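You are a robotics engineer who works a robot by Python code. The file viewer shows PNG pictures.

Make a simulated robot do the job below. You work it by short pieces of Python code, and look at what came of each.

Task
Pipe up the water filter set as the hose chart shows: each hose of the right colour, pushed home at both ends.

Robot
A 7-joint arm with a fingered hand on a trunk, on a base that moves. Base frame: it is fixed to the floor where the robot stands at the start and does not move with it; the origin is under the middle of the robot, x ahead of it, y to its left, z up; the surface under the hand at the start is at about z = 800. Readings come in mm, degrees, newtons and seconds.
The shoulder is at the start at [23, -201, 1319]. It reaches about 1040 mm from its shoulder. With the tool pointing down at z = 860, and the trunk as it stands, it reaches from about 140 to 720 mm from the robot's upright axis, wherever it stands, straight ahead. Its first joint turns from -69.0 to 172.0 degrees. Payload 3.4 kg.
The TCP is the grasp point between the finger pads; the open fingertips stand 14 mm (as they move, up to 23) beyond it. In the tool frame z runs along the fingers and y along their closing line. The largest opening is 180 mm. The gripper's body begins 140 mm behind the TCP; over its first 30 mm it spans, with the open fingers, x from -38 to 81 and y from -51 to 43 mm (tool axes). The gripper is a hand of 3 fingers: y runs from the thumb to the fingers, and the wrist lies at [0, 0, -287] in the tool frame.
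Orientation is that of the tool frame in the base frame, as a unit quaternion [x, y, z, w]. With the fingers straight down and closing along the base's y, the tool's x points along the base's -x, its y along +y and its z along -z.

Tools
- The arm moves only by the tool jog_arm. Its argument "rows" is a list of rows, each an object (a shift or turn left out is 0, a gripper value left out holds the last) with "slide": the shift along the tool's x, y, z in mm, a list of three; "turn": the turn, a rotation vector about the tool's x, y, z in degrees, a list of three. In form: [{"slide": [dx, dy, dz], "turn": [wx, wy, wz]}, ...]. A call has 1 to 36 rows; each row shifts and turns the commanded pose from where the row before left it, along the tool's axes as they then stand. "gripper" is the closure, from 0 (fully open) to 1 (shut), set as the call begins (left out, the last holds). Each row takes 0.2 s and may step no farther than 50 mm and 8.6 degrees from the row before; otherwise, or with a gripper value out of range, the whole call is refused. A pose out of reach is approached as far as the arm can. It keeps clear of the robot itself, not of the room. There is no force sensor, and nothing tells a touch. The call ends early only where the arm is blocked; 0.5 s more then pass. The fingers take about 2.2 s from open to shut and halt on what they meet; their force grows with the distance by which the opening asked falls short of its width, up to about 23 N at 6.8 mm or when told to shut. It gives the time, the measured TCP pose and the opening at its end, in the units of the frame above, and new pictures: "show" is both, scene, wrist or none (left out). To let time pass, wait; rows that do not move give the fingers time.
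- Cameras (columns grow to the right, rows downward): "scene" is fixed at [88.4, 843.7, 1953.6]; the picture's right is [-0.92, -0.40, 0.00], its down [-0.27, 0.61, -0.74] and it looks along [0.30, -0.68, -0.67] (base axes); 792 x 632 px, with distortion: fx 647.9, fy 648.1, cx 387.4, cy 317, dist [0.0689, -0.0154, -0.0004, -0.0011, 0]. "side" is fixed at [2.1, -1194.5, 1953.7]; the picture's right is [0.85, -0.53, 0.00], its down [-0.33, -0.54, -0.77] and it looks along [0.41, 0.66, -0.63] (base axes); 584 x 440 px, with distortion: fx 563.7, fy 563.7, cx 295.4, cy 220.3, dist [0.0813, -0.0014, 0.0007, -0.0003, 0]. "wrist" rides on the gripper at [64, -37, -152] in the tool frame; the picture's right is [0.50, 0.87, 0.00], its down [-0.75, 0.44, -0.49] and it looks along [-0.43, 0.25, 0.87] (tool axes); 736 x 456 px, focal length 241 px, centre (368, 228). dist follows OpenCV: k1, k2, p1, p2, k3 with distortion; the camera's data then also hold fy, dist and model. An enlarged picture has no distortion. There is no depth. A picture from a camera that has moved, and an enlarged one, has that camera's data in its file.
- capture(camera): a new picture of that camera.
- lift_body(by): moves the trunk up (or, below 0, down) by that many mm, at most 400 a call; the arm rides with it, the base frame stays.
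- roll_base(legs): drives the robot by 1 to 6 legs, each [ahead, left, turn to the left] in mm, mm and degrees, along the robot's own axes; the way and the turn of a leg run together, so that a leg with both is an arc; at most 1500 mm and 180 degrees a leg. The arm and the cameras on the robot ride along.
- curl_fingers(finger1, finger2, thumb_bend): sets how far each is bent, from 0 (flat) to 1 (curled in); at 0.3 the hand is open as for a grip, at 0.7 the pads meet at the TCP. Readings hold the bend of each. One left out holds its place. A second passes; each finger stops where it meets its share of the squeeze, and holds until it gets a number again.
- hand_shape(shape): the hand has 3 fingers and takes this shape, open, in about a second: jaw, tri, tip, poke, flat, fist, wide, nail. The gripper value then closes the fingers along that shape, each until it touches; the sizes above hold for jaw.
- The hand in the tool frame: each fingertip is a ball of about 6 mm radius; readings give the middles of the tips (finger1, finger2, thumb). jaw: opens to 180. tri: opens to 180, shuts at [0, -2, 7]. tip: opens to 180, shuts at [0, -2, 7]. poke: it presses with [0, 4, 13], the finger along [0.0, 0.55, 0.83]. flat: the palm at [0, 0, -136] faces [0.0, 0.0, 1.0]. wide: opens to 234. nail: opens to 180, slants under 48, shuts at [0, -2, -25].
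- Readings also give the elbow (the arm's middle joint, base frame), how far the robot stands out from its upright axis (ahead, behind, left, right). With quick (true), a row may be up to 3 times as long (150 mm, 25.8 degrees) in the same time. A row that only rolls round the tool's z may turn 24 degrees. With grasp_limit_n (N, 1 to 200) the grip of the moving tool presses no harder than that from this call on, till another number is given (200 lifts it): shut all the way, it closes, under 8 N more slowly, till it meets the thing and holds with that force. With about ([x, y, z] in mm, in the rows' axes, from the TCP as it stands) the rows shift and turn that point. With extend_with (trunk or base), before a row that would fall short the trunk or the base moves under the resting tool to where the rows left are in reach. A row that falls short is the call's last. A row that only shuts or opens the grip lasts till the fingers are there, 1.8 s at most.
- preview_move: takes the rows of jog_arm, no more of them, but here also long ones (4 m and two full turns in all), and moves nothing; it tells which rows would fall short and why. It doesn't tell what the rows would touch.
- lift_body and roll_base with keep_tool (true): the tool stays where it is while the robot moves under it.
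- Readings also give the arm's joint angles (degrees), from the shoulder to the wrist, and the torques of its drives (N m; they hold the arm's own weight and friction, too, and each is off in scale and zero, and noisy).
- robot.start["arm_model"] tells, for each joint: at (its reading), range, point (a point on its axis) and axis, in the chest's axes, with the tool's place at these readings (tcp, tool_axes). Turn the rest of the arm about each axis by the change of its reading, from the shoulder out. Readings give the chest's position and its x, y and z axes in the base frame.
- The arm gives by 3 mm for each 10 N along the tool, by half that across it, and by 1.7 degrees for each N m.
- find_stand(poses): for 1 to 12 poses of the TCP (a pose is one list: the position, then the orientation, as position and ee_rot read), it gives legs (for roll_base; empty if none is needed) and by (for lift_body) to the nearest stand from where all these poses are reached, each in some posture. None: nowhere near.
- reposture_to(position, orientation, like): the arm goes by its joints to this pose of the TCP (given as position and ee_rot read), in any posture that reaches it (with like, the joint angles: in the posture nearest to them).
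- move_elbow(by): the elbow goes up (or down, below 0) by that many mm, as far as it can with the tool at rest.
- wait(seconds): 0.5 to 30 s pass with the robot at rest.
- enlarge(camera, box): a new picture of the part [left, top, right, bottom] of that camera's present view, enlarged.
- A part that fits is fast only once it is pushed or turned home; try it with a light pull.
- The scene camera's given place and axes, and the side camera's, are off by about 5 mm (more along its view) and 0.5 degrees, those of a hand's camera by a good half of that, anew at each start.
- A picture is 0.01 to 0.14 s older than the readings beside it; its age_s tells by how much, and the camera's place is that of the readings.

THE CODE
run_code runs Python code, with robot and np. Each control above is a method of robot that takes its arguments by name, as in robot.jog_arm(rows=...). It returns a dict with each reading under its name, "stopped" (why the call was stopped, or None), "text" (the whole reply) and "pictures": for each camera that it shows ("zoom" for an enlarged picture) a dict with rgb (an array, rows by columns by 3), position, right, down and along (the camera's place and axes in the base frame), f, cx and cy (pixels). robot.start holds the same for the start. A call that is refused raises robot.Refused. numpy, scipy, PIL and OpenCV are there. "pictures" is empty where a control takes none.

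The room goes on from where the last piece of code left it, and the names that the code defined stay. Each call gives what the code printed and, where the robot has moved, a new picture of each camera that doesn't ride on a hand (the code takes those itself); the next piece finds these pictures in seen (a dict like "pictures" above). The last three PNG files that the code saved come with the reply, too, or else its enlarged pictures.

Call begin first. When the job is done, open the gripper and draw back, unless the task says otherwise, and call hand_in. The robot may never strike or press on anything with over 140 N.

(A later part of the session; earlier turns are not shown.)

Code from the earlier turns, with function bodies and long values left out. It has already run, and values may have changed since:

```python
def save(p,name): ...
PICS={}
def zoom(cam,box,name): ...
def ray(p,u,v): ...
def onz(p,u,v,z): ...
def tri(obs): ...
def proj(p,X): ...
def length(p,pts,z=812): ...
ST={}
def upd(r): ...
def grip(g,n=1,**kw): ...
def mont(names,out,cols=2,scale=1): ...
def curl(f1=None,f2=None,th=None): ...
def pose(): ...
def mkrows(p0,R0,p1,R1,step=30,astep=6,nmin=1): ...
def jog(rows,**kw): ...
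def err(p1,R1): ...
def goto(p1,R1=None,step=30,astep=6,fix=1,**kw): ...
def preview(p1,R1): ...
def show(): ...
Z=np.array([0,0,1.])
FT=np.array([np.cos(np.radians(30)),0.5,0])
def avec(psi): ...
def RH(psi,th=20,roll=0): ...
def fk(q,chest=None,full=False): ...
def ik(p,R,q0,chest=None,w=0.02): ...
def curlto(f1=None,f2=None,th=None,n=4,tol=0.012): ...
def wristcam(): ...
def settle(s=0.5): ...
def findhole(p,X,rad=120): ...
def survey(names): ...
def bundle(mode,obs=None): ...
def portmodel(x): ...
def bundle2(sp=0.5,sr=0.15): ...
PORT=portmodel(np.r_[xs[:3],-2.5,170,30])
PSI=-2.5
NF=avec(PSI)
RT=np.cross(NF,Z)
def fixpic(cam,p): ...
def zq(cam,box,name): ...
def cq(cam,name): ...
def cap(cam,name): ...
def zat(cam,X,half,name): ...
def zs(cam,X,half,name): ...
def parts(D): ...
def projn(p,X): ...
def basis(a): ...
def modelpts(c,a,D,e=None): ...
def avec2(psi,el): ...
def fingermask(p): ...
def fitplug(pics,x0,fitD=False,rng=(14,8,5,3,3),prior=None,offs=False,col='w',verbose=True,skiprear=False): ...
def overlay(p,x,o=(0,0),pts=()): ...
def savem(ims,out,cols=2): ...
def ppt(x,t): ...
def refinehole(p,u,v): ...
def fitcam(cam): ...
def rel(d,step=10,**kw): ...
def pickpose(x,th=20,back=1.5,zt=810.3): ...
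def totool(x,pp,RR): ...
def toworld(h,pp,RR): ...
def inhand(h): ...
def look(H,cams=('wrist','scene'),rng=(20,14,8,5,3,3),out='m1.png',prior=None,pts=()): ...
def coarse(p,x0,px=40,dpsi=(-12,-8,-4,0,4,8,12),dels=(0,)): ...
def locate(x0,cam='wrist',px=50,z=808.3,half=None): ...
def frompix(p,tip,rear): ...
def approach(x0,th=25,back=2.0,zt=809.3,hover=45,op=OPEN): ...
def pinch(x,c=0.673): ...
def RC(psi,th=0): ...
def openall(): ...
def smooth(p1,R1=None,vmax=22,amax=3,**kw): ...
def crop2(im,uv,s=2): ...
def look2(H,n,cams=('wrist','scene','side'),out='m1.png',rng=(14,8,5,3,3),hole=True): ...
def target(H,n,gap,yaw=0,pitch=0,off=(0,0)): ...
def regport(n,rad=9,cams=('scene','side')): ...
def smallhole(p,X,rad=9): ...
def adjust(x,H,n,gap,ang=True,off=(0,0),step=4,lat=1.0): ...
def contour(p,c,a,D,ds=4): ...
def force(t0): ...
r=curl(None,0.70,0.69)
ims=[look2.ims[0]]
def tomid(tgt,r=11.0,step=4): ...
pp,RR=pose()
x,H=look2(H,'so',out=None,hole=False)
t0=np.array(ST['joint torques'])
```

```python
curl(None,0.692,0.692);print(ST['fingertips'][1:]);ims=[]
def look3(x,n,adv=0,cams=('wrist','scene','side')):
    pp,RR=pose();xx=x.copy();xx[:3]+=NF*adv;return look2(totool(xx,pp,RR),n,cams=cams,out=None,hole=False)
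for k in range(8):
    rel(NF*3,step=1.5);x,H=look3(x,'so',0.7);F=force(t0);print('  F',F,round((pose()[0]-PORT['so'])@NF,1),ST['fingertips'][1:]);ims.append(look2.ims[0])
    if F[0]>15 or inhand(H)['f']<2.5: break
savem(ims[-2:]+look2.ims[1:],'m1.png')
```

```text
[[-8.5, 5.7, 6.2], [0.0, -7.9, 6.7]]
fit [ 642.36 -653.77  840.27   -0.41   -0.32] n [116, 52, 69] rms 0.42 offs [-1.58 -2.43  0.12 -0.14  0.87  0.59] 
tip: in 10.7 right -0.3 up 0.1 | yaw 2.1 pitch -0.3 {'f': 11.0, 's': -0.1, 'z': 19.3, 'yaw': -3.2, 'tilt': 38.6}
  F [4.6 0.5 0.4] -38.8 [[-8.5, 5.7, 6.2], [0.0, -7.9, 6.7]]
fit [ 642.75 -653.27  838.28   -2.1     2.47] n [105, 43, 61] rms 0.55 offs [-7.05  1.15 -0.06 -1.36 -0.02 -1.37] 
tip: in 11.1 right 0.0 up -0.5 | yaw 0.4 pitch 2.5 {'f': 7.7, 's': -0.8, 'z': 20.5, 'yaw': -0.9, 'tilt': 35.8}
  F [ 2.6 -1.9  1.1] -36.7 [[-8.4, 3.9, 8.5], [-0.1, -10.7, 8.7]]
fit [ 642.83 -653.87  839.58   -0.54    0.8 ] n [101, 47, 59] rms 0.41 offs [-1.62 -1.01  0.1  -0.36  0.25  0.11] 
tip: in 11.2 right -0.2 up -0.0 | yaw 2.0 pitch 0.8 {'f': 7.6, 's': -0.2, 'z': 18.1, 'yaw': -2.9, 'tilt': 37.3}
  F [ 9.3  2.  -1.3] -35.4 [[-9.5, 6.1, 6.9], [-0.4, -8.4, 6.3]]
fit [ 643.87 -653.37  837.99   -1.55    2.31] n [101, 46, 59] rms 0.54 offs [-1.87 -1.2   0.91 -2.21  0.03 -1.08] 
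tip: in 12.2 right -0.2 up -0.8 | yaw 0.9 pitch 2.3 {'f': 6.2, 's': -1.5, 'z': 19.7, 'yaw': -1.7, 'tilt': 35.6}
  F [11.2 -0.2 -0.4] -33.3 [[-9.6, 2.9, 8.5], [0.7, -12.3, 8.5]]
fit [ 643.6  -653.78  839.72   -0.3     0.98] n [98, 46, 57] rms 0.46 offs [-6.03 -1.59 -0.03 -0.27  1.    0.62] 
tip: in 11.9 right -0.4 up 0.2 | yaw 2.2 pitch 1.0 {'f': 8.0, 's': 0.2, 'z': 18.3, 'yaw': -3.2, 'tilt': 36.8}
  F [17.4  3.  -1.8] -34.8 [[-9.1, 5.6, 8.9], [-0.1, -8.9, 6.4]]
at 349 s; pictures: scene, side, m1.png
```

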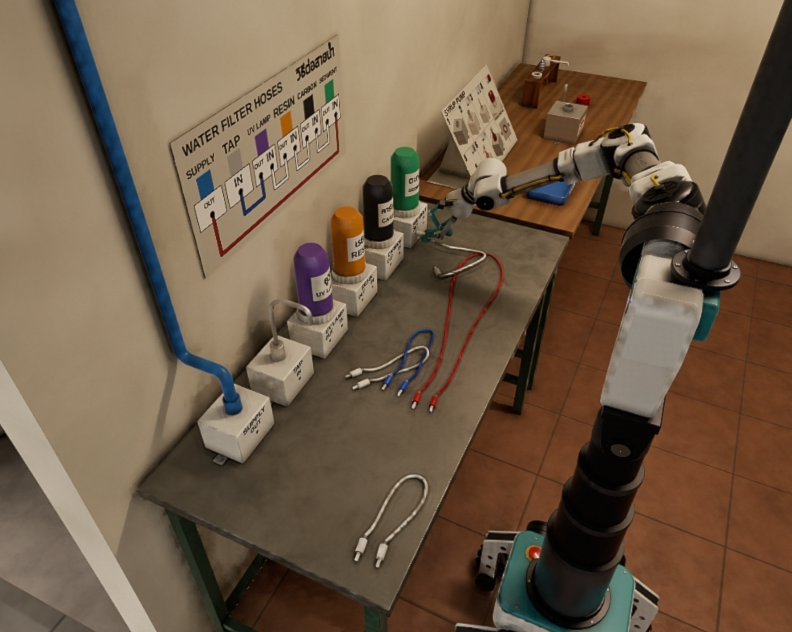

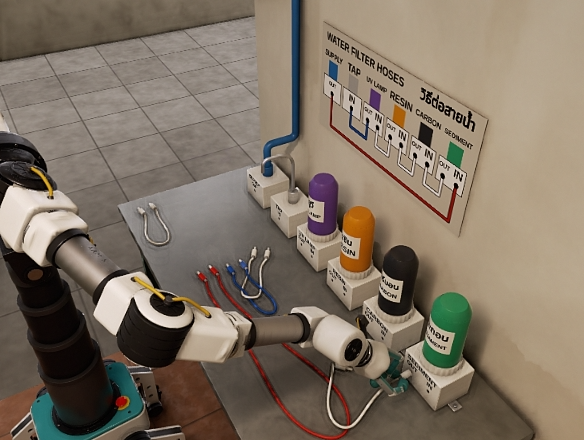

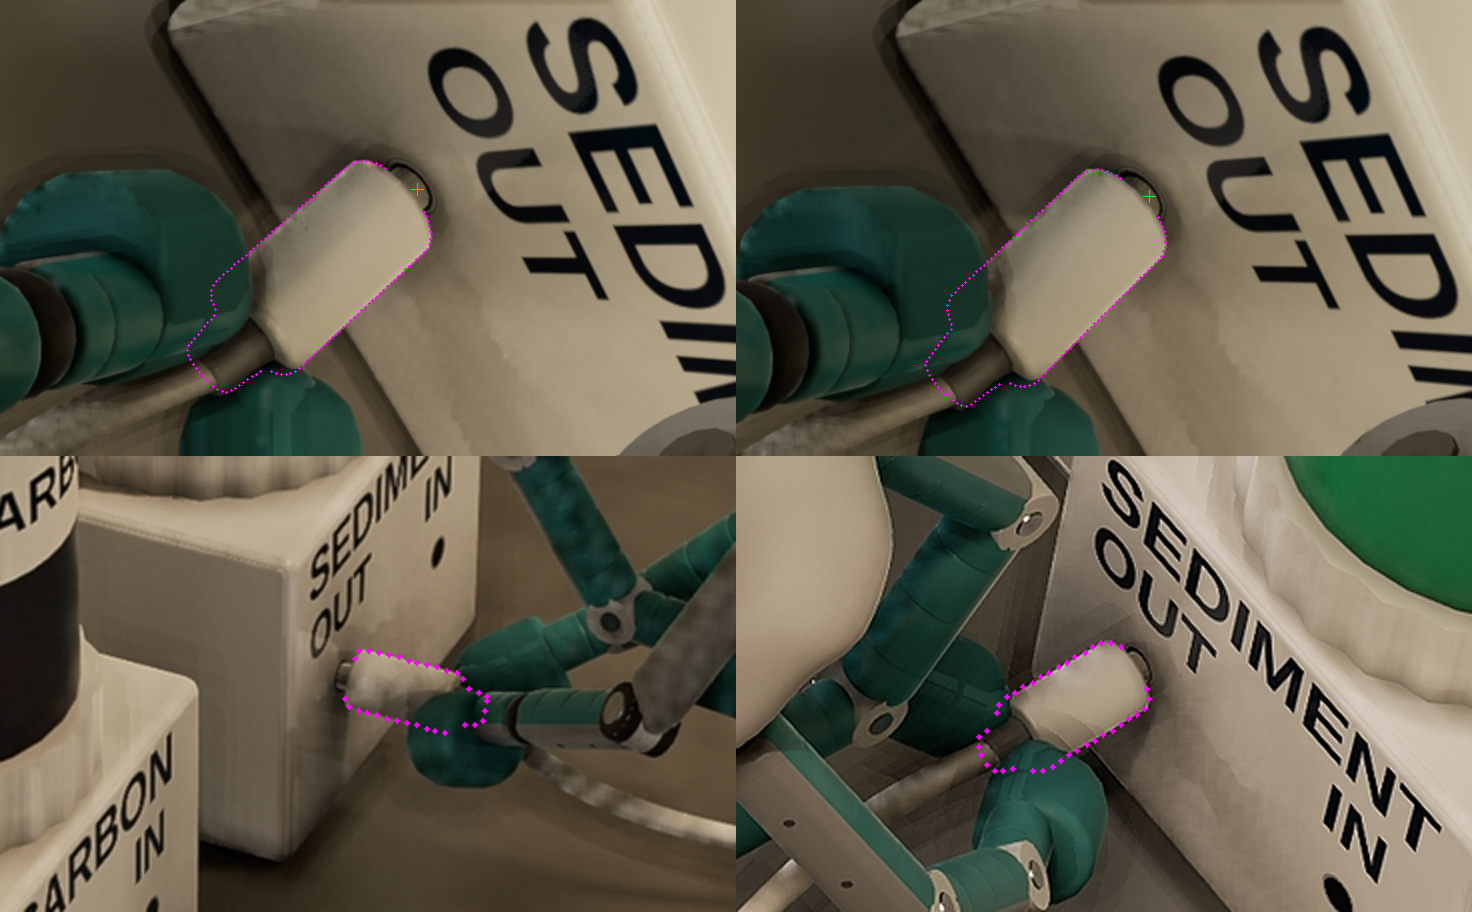

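```python
ims=[]
rel(-RT*1.2+Z*0.6,step=1);x,H=look3(x,'so');print('  F',force(t0),ST['fingertips'][1:])
for k in range(4):
    rel(NF*2,step=1);x,H=look3(x,'so',0.7);F=force(t0);print('  F',F,round((pose()[0]-PORT['so'])@NF,1),ST['fingertips'][1:]);ims.append(look2.ims[0])
    if F[0]>26 or inhand(H)['f']<2.5: break
savem(ims[-2:]+look2.ims[1:],'m1.png')
```

```text
fit [ 647.69 -653.94  838.63   -1.2     1.42] n [96, 42, 56] rms 0.5 offs [-2.78  0.61 -0.01 -1.34 -0.14 -1.66] 
tip: in 16.0 right -0.0 up -0.6 | yaw 1.3 pitch 1.4 {'f': 7.8, 's': 0.3, 'z': 19.2, 'yaw': -2.1, 'tilt': 36.5}
  F [13.4  1.5 -1. ] [[-7.7, 5.9, 7.9], [-0.1, -8.5, 9.6]]
fit [ 647.79 -653.63  839.26   -2.29    1.06] n [96, 42, 57] rms 0.57 offs [-1.19  1.37 -0.17 -0.59 -0.32 -1.35] 
tip: in 16.1 right 0.2 up -0.2 | yaw 0.2 pitch 1.1 {'f': 5.6, 's': -0.0, 'z': 19.3, 'yaw': -0.8, 'tilt': 36.9}
  F [14.1  1.1 -2.3] -29.5 [[-10.1, 4.9, 8.2], [0.3, -10.0, 7.7]]
fit [ 648.45 -654.06  839.14   -2.02    0.49] n [96, 44, 56] rms 0.62 offs [ 0.12  0.28  0.07 -0.64 -1.91 -1.59] 
tip: in 16.8 right 0.5 up -0.6 | yaw 0.5 pitch 0.5 {'f': 6.2, 's': 0.4, 'z': 18.4, 'yaw': -1.2, 'tilt': 37.3}
  F [16.5  2.8 -1.4] -28.4 [[-9.4, 6.0, 6.7], [-1.1, -8.7, 6.4]]
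fit [ 648.17 -653.56  839.5    -1.98    0.49] n [96, 41, 55] rms 0.55 offs [-0.28 -0.26  0.02 -0.72 -0.51 -0.29] 
tip: in 16.5 right -0.0 up -0.3 | yaw 0.5 pitch 0.5 {'f': 5.8, 's': -0.0, 'z': 18.3, 'yaw': -1.3, 'tilt': 37.3}
  F [20.4  4.  -2.5] -28.2 [[-9.3, 4.9, 6.8], [-0.1, -10.1, 7.4]]
fit [ 648.01 -653.74  838.94   -1.51    1.77] n [89, 41, 52] rms 0.56 offs [-1.35  0.29  0.05 -1.2  -0.25 -1.01] 
tip: in 16.4 right -0.1 up -0.2 | yaw 1.0 pitch 1.8 {'f': 0.8, 's': -0.9, 'z': 17.6, 'yaw': -1.8, 'tilt': 36.2}
  F [16.4  1.8 -5.6] -23.8 [[-13.2, 1.8, 7.4], [0.0, -14.2, 9.1]]
at 354 s; pictures: scene, side, m1.png
```

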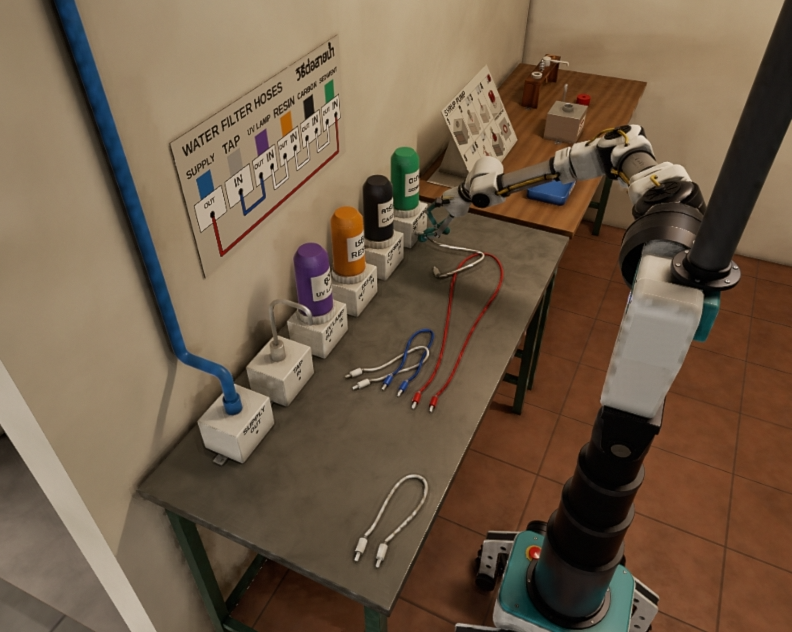

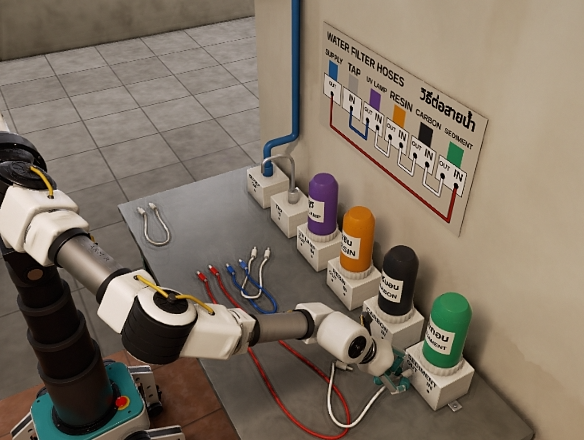

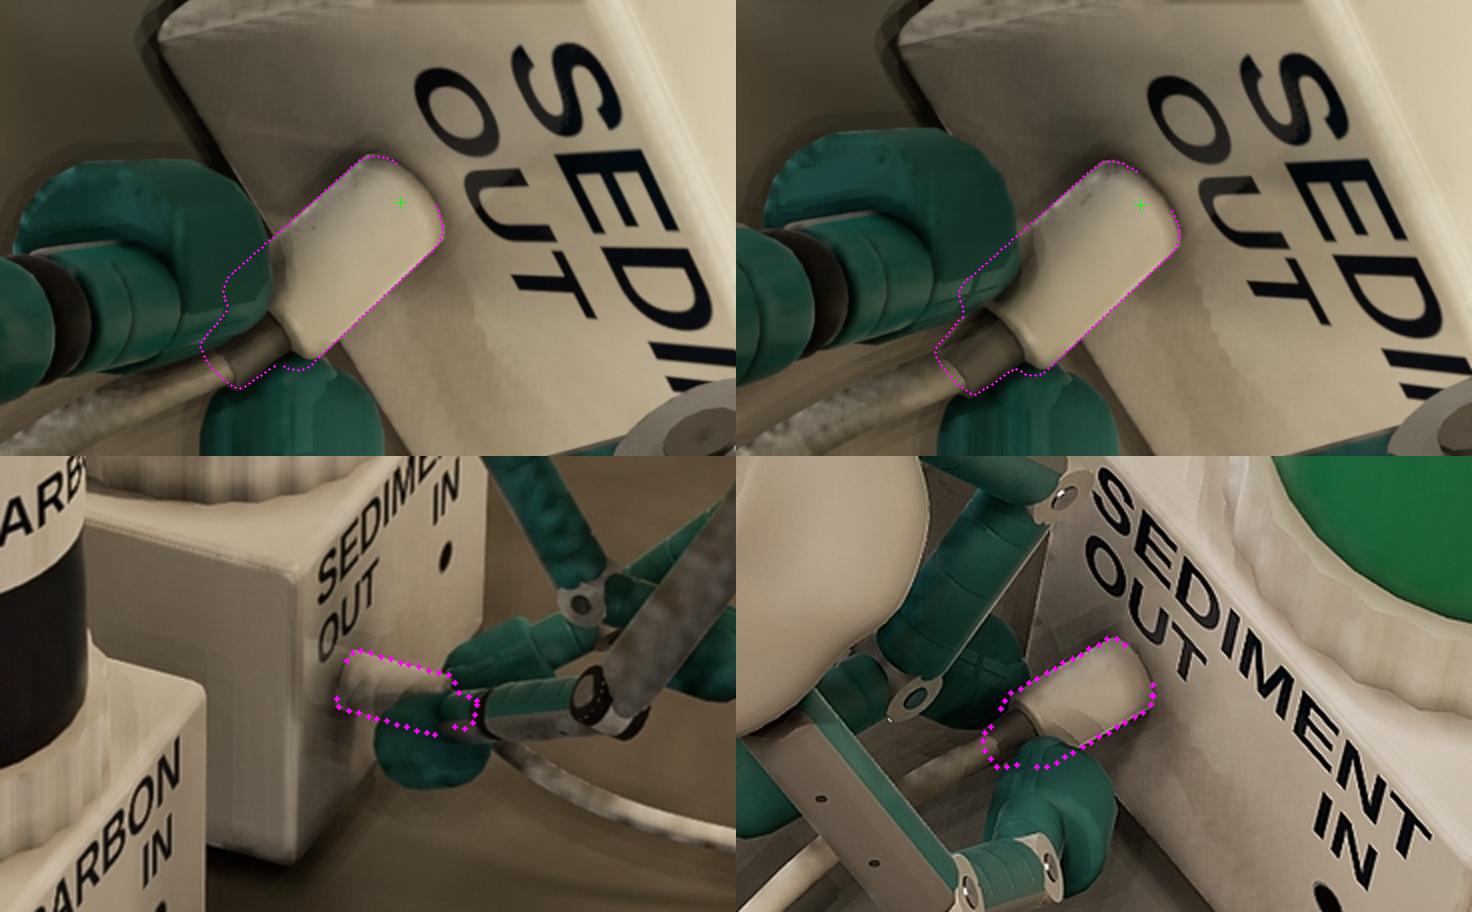

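```python
rel(-NF*12,step=3);curl(None,0.63,0.63);x,H=look3(x,'so')
def tug(x,n):
    tomid(PORT[n]-NF*18,r=13.5);curl(None,0.675,0.675);t1=np.array(ST['joint torques'])
    rel(-NF*4,step=2);F=force(t1);x,H=look3(x,n);print('  pull',F);rel(NF*4,step=2);curl(None,0.62,0.62);return x
x=tug(x,'so')
rel(-NF*12+Z*30,step=8);rel(-NF*40+Z*25,step=15);settle()
x,H=look3(x,'so');savem(look2.ims,'m1.png')
cap('wrist','p3');zs('scene',[560,-600,830],80,'p2')
```

```text
fit [ 647.63 -654.1   839.65   -0.83   -0.08] n [126, 55, 78] rms 0.6 offs [-3.1   3.31 -0.34 -0.57 -0.07 -0.95] 
tip: in 16.0 right -0.0 up -0.4 | yaw 1.7 pitch -0.1 {'f': 6.3, 's': 1.1, 'z': 18.1, 'yaw': -2.4, 'tilt': 38.4}
fit [ 647.58 -653.74  840.47   -1.68    1.4 ] n [82, 27, 40] rms 0.62 offs [ 1.68  1.72 -0.53  0.6  -0.11  0.12] 
tip: in 15.9 right 0.0 up 1.2 | yaw 0.8 pitch 1.4 {'f': -2.0, 's': -0.1, 'z': 11.2, 'yaw': -1.5, 'tilt': 37.1}
  pull [-7.2 -0.6  2.7]
fit [ 647.44 -653.33  840.29   -2.55   -1.09] n [125, 54, 78] rms 0.43 offs [-2.34  3.78 -0.46 -0.11  0.3  -0.25] 
tip: in 15.8 right 0.1 up -0.3 | yaw -0.1 pitch -1.1 {'f': 4.4, 's': 0.2, 'z': 86.1, 'yaw': -0.5, 'tilt': 39.5}
at 365 s; pictures: scene, side, m1.png, p3.png, p2.png
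```

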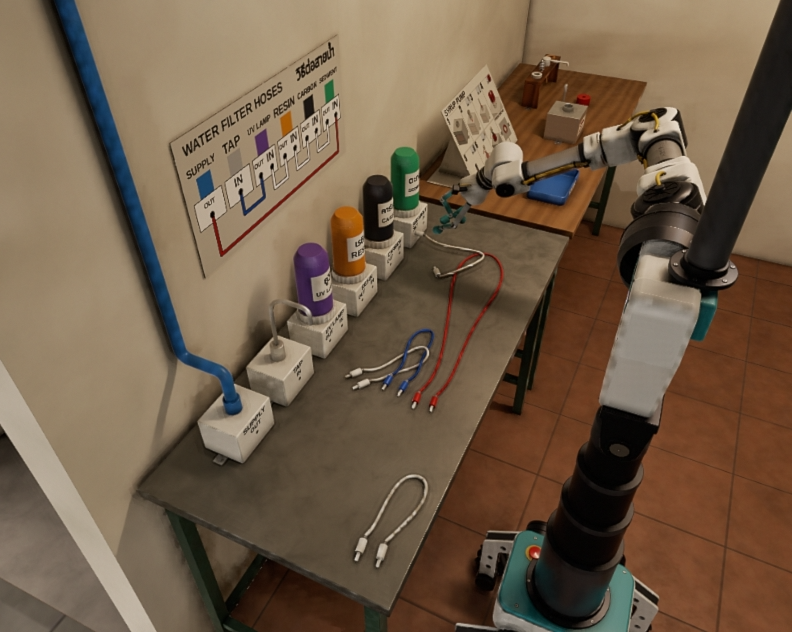

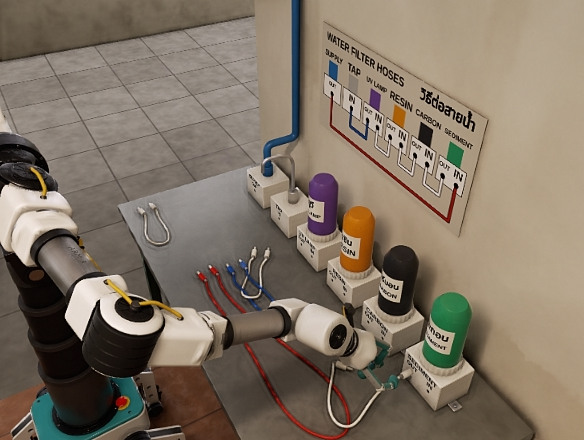

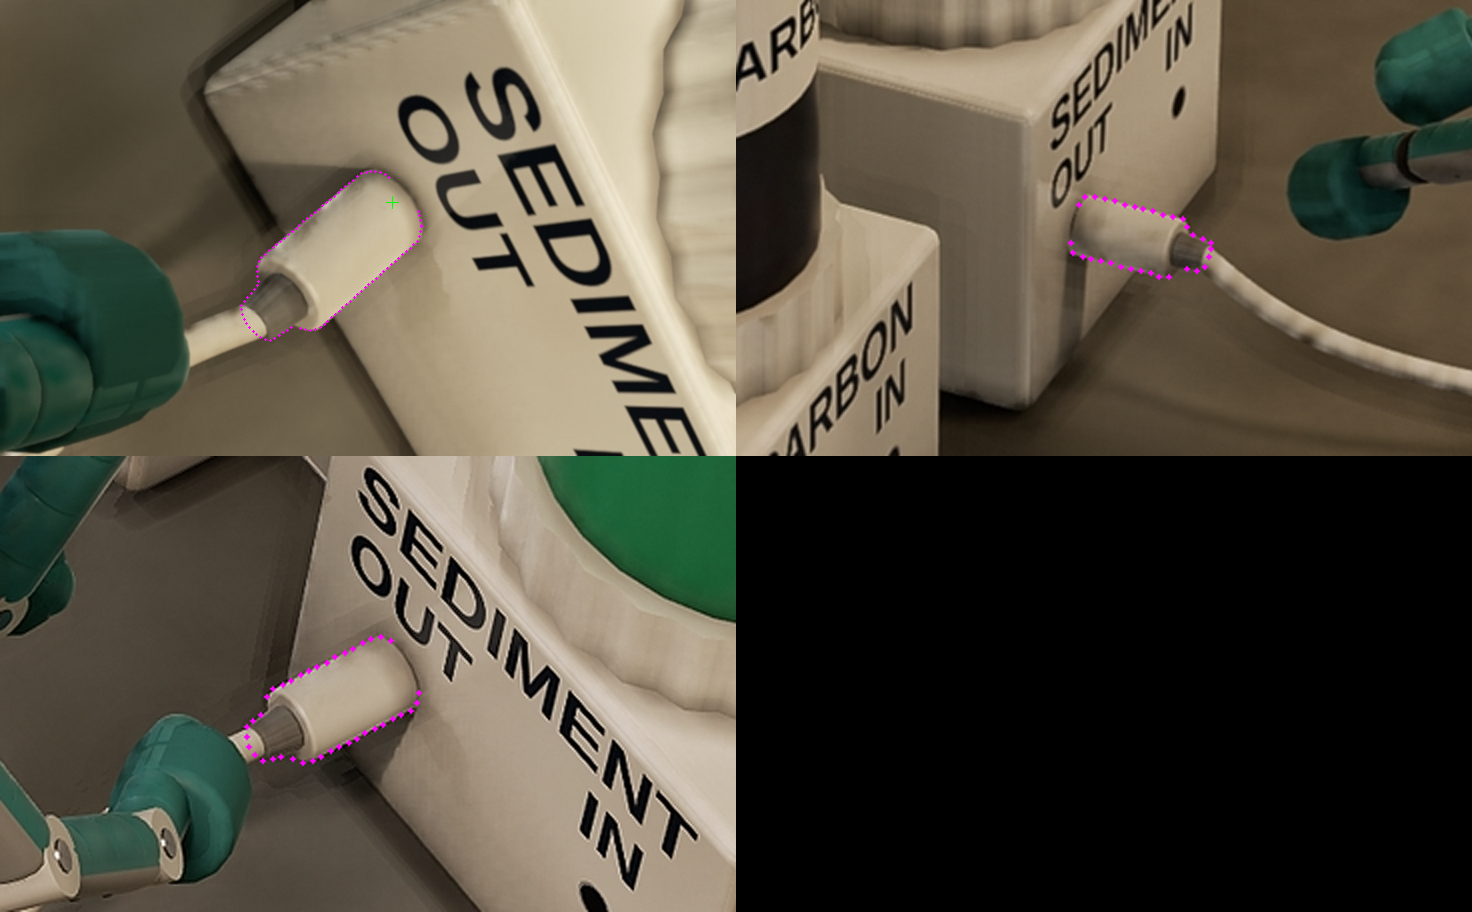

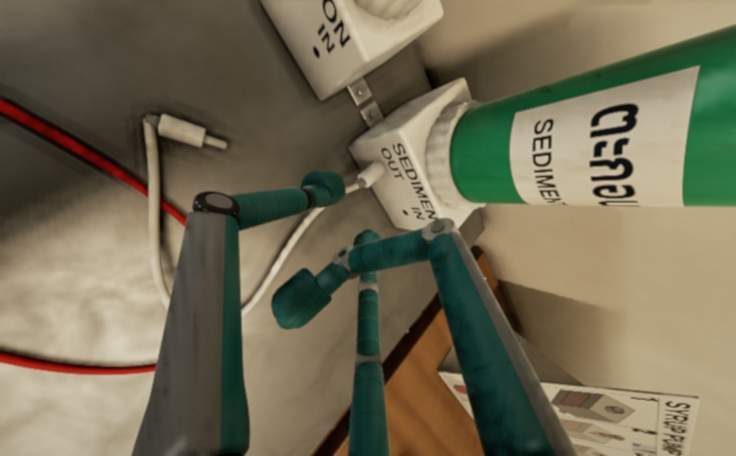

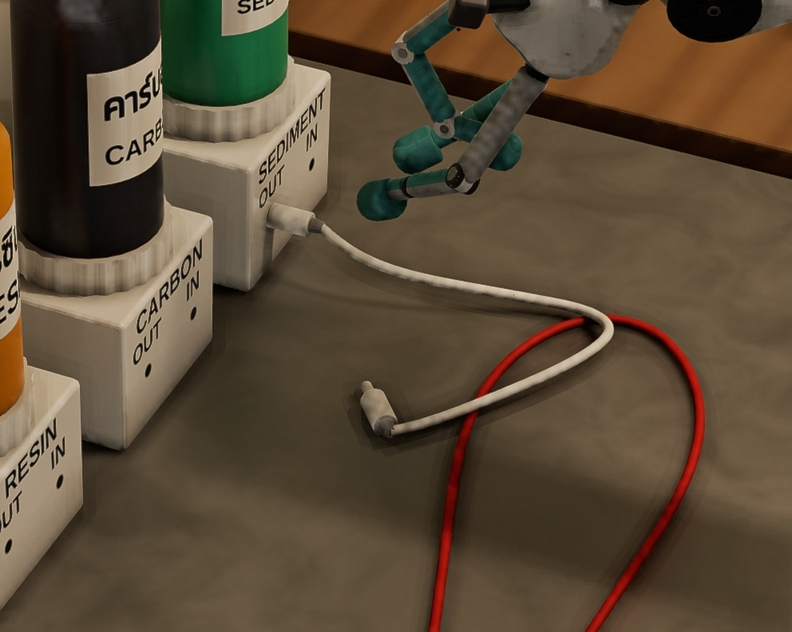

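```python
def align(H,n,cams=('wrist','scene','side')):
    Pt,Rt=target(H,n,15);pv=preview(Pt,Rt)['text']
    if 'every row' not in pv: print(pv);return None,H
    goto(Pt,Rt,step=12,astep=3,fix=0);settle();x,H=look2(H,n,cams=cams,out=None,rng=(24,14,8,5,3,3))
    for k in range(4):
        adjust(x,H,n,6);settle();x,H=look2(H,n,cams=cams,out=None);t=ppt(x,29)-PORT[n]
        if np.hypot(t@RT,t[2])<0.8 and abs(x[4])<1.5 and abs(x[3]-PSI)<1.5: break
    savem(look2.ims,'m1.png');return x,H
x=frompix(PICS['p2'],(366,385),(388,432));print(x)
goto([540,-560,900],RH(x[3],25),fix=0)
x=approach(x,th=25,back=2.0);savem([locate.im],'m2.png');show()
```

```text
[ 546.14 -536.17  808.3   -54.16   -2.  ]
fit [ 548.08 -535.16  808.3   -54.35   -4.24] n [140] rms 0.52 offs  
fit [ 547.68 -537.5   808.33  -54.11   -3.64] n [192] rms 0.55 offs  
to go [  1.08  -0.26 -14.01] yaw err [0.06 0.09 0.48]
pos [548.8, -538.8, 833.4] q [58.4, 70.9, -88.7, 102.8, 44.3, -67.2, 162.1] base [-0.6, 3.3, 0.2] elbow [155.4, -557.4, 1233.2] bend [1.0, 0.62, 0.62]
at 371 s; pictures: scene, side, m2.png
```

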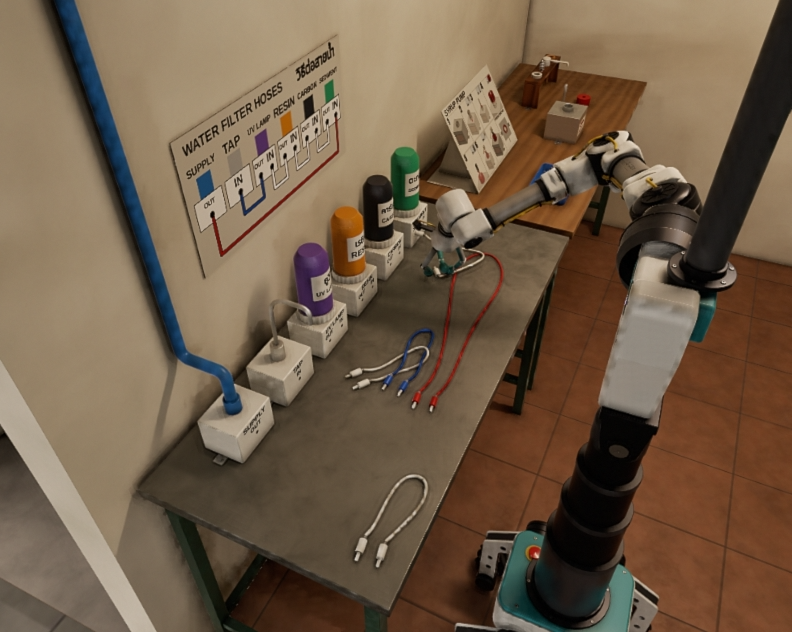

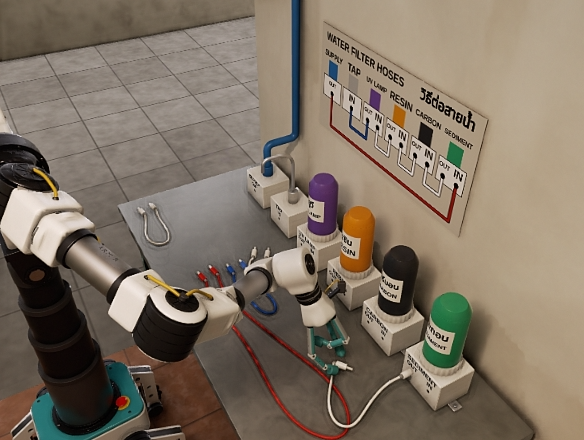

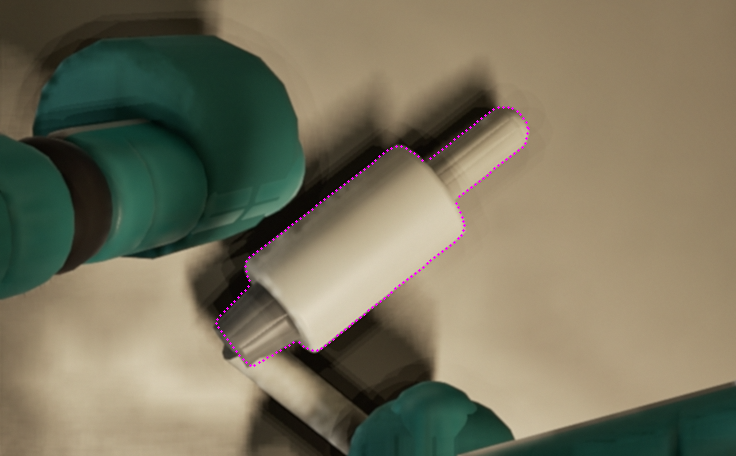

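```python
H=pinch(x);rel([0,0,34],step=8);x,H=look(H,cams=('wrist',),out='m2.png')
x,H=align(H,'ci');show()
```

```text
pinch [550.5, -539.4, 819.8] [1.0, 0.68, 0.65] [[-8.7, 5.5, 7.4], [0.0, -14.8, 5.4]] [14.65, 10.46, 8.62, 1.88, -1.13, 0.21, -0.11]
fit [ 550.64 -537.16  840.52  -62.42    0.38] n [128] rms 0.75 offs  
in hand {'f': -5.7, 's': -1.4, 'z': 11.1, 'yaw': 8.6, 'tilt': 24.4} tips [[-8.7, 5.5, 7.4], [0.4, -15.6, 6.3]]
hole shift [ 0.11  0.66 -0.27] fit [ 620.67 -542.1   842.35   -1.44   -0.24] n [124, 39, 59] rms 0.5 offs [-0.75 -0.24 -0.05 -0.01  0.25  0.05] 
tip: in -15.8 right -0.4 up 2.2 | yaw 1.1 pitch -0.2 {'f': -5.5, 's': -2.1, 'z': 9.8, 'yaw': 7.3, 'tilt': 24.6}
hole shift [-0.06 -0.23  0.09] fit [ 629.84 -542.15  840.45   -2.25   -0.52] n [127, 54, 58] rms 0.53 offs [-0.59 -0.   -0.28  0.33  0.73  1.02] 
tip: in -6.7 right -0.4 up 0.2 | yaw 0.3 pitch -0.5 {'f': -5.5, 's': -2.1, 'z': 9.8, 'yaw': 7.4, 'tilt': 25.0}
pos [631.7, -544.3, 851.1] q [63.6, 70.5, -86.6, 86.7, 73.9, -43.8, 77.8] base [-0.6, 3.3, 0.2] elbow [162.0, -552.2, 1246.9] bend [1.0, 0.68, 0.65]
at 383 s; pictures: scene, side, m2.png, m1.png
```

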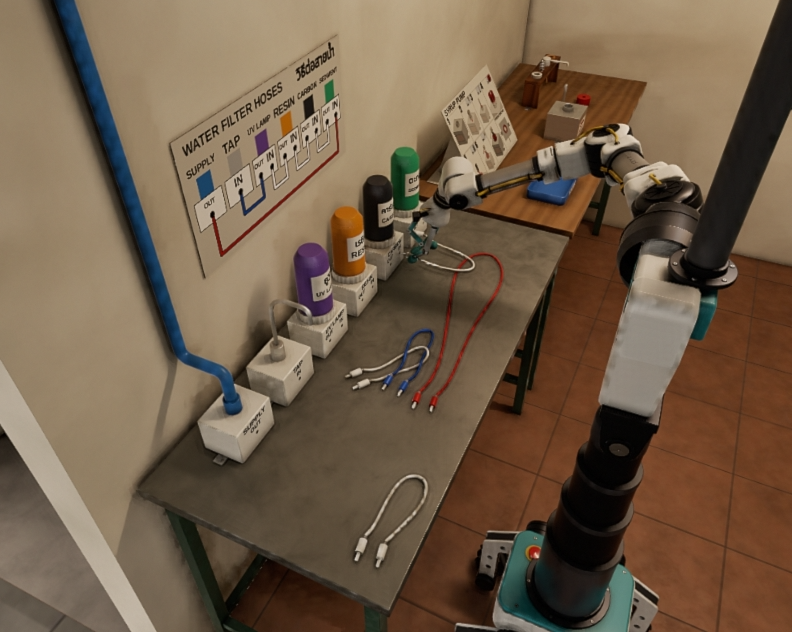

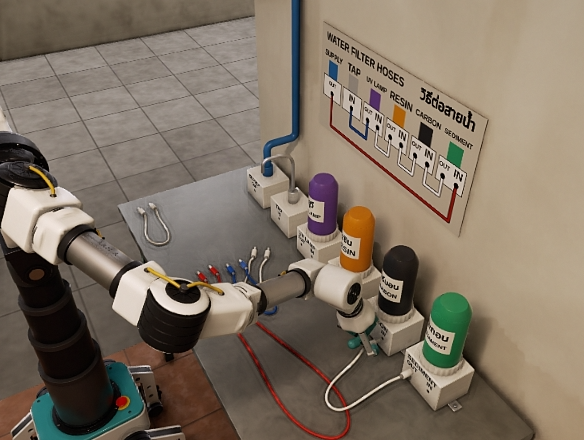

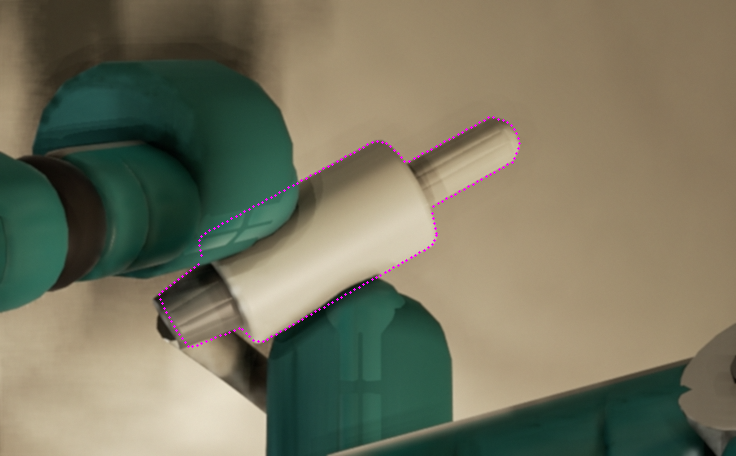

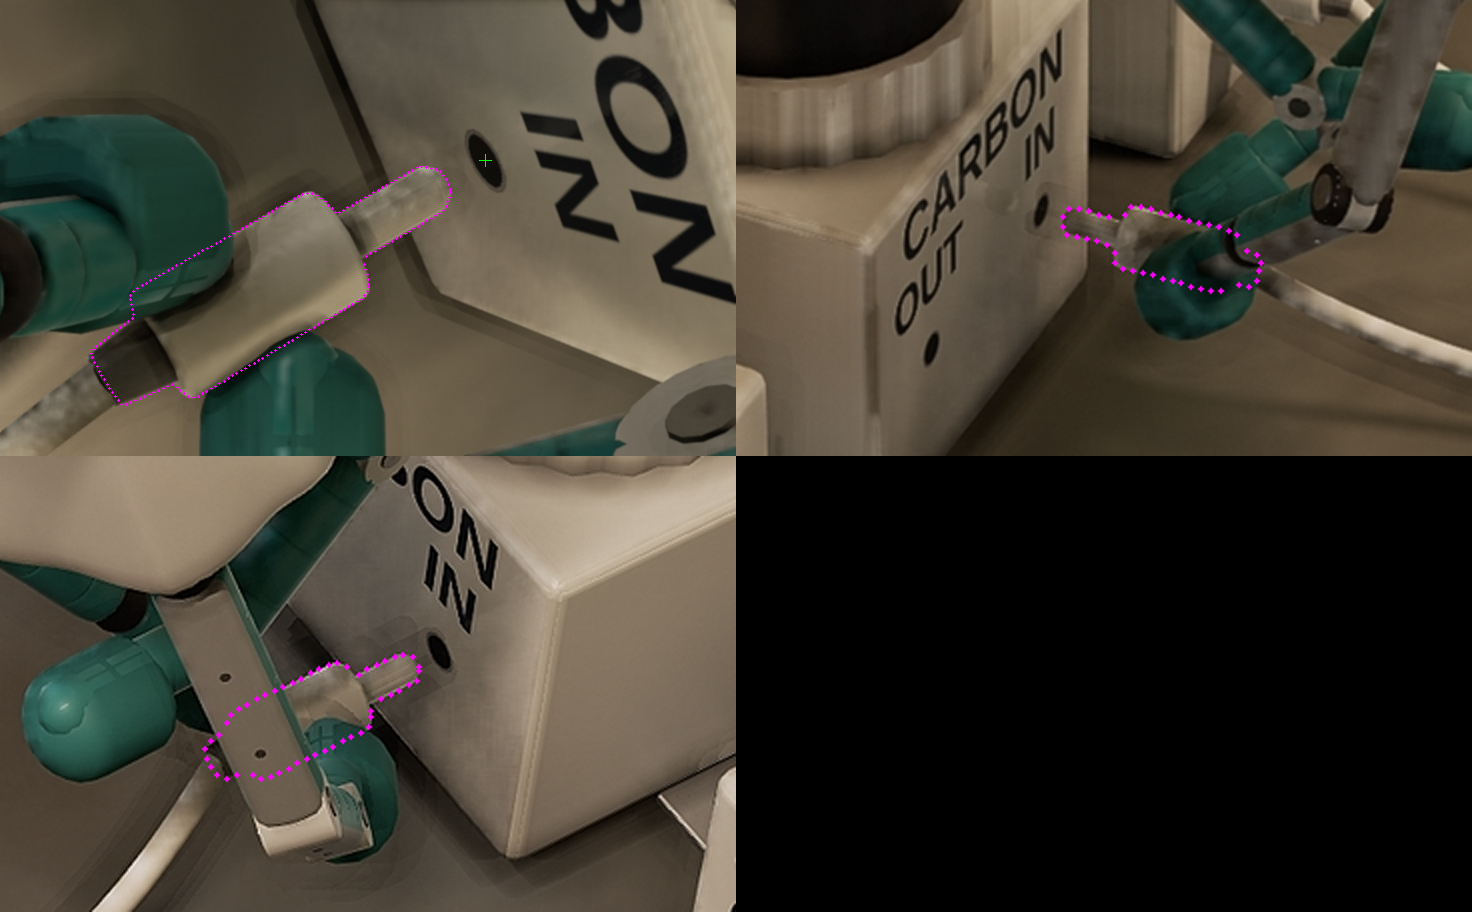

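```python
def depth(x,n): return (ppt(x,29)-PORT[n])@NF
def steer(x,n,lim=1.0,g=0.8):
    c=x[:3]-PORT[n];return np.clip(-(c-NF*(c@NF)),-lim,lim)*g
def enter(x,H,n,cams=('wrist','scene','side'),want=7.0):
    t0=np.array(ST['joint torques']);ims=[]
    adjust(x,H,n,-3,ang=False,step=2);x,H=look2(H,n,cams=cams,out=None,hole=False);print('  F',force(t0))
    t=ppt(x,29)-PORT[n]
    if depth(x,n)<1.0 or abs(x[4])>6 or abs(x[3]-PSI)>6: print('NOT ENTERED');savem(look2.ims,'m1.png');return x,H,False
    curl(None,0.692,0.685);x,H=look2(H,n,cams=cams,out=None,hole=False);f0=inhand(H)['f']
    for k in range(6):
        rel(NF*3+steer(x,n,1.3),step=1.5);x,H=look2(H,n,cams=cams,out=None,hole=False);F=force(t0);print('  F',F,ST['fingertips'][1:])
        if depth(x,n)>want or abs(x[4])>8 or abs(x[3]-PSI)>8 or inhand(H)['f']<f0-7: break
    savem(look2.ims,'m1.png');return x,H,depth(x,n)>want-1.5
def seat(x,n,cams=('wrist','scene','side'),th=35):
    rel(-NF*3,step=1.5);curl(None,0.63,0.63);x,H=look3(x,n,cams=cams)
    if depth(x,n)<4 or abs(x[4])>10: print('LOOSE');savem(look2.ims,'m1.png');return x,False
    R=RH(PSI,th);tgt=ppt(x,-21);goto(tgt-R@(-5.5*FT+7*Z),R,step=5,astep=3,fix=0);settle();tomid(tgt)
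    curl(None,0.692,0.692);t0=np.array(ST['joint torques']);x,H=look3(x,n,cams=cams);tot=0
    for k in range(14):
        rel(NF*3+steer(x,n,1.0,0.7),step=1.5);tot+=3;x,H=look3(x,n,1.0,cams=cams);F=force(t0);print('  F',F,ST['fingertips'][1:])
        if depth(x,n)>15.2 or F[0]>28 or inhand(H)['f']<2.0: break
    if depth(x,n)>15.2 and F[0]<17: rel(NF*2,step=1);print('  last F',force(t0))
    savem(look2.ims,'m1.png');rel(-NF*10,step=3);curl(None,0.63,0.63);x,H=look3(x,n,cams=cams);return x,depth(x,n)>15.2
def leave(x,n,cams=('wrist','scene','side')):
    x=tug(x,n);rel(-NF*12+Z*30,step=8);rel(-NF*40+Z*25,step=15);settle();x,H=look3(x,n,cams=cams);savem(look2.ims,'m1.png');return x
x,H,ok=enter(x,H,'ci')
if ok:
    x,ok=seat(x,'ci')
    if ok: x=leave(x,'ci')
print(ok)
```

```text
fit [ 640.2  -542.72  839.45   -2.54    1.4 ] n [98, 30, 42] rms 0.53 offs [ 0.48 -1.79  0.03 -0.16 -0.08  0.59] 
tip: in 3.7 right -0.1 up 0.2 | yaw -0.0 pitch 1.4 {'f': -5.6, 's': -2.1, 'z': 9.4, 'yaw': 7.5, 'tilt': 23.1}
  F [ 0.9  0.2 -1.3]
fit [ 640.45 -544.75  835.5     1.62    9.88] n [100, 39, 44] rms 0.47 offs [-3.15 -0.55  0.05 -0.32  0.46 -0.24] 
tip: in 3.6 right -0.2 up 0.5 | yaw 4.1 pitch 9.9 {'f': -5.5, 's': -0.4, 'z': 13.2, 'yaw': 2.7, 'tilt': 14.7}
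fit [ 640.47 -544.19  835.35    0.75   10.51] n [99, 31, 42] rms 0.52 offs [-2.11 -5.17  0.17 -0.37  0.78  0.21] 
tip: in 3.5 right -0.3 up 0.6 | yaw 3.2 pitch 10.5 {'f': -7.3, 's': -0.3, 'z': 13.2, 'yaw': 3.6, 'tilt': 14.0}
  F [ 4.3 -0.1 -0.4] [[-10.3, 5.9, 10.0], [-0.8, -12.4, 7.8]]
False
at 386 s; pictures: scene, side, m1.png
```

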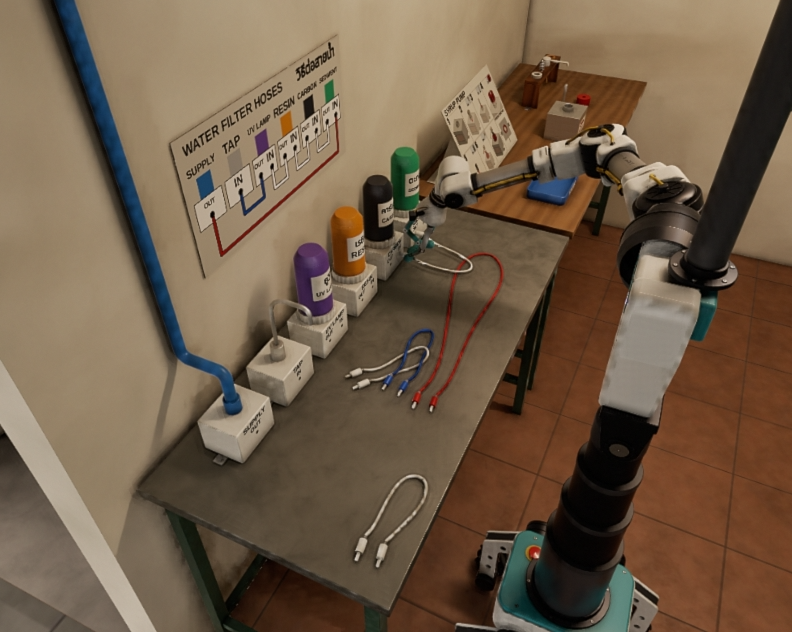

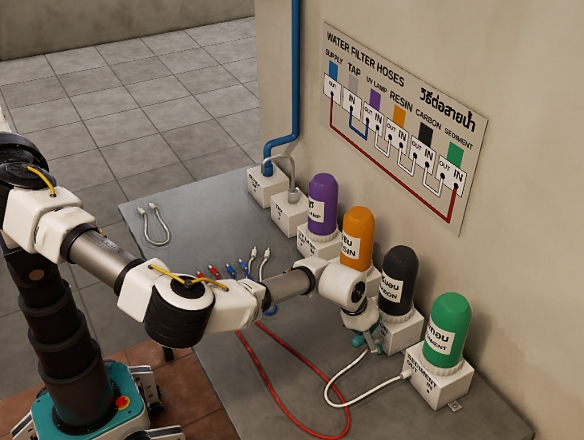

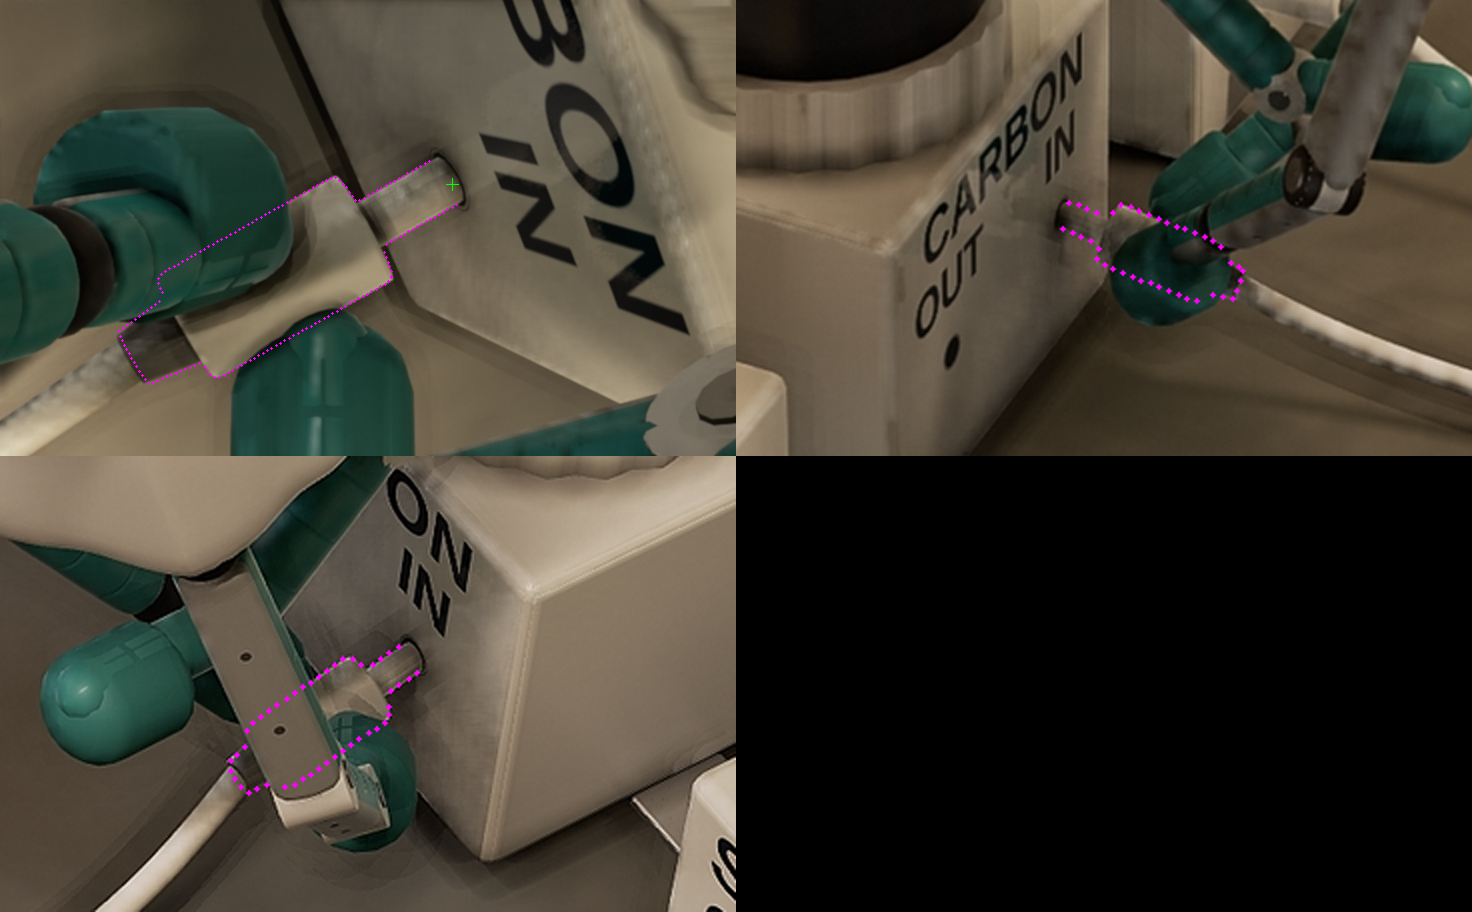

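```python
t0=np.array(ST['joint torques'])
for k in range(7):
    c=steer(x,'ci',3.0,0.9);adv=0 if np.linalg.norm(c)>1.2 else 2.5
    rel(NF*adv+c,step=1.5);x,H=look2(H,'ci',out=None,hole=False);print('  F',force(t0),ST['fingertips'][1:])
    if depth(x,'ci')>7 or inhand(H)['f']<-13 or inhand(H)['z']>15: break
savem(look2.ims,'m1.png')
```

```text
fit [ 642.72 -541.7   836.4    -1.64   12.62] n [76, 26, 8] rms 0.77 offs [ 4.77  0.2   0.18  0.04 -1.01 -0.27] 
tip: in 5.5 right -1.7 up 2.7 | yaw 0.9 pitch 12.6 {'f': -8.9, 's': -1.6, 'z': 15.8, 'yaw': 5.9, 'tilt': 11.8}
  F [-2.1 -0.4  1. ] [[-10.6, 3.9, 9.2], [-0.1, -9.7, 7.9]]
at 387 s; pictures: scene, side, m1.png
```

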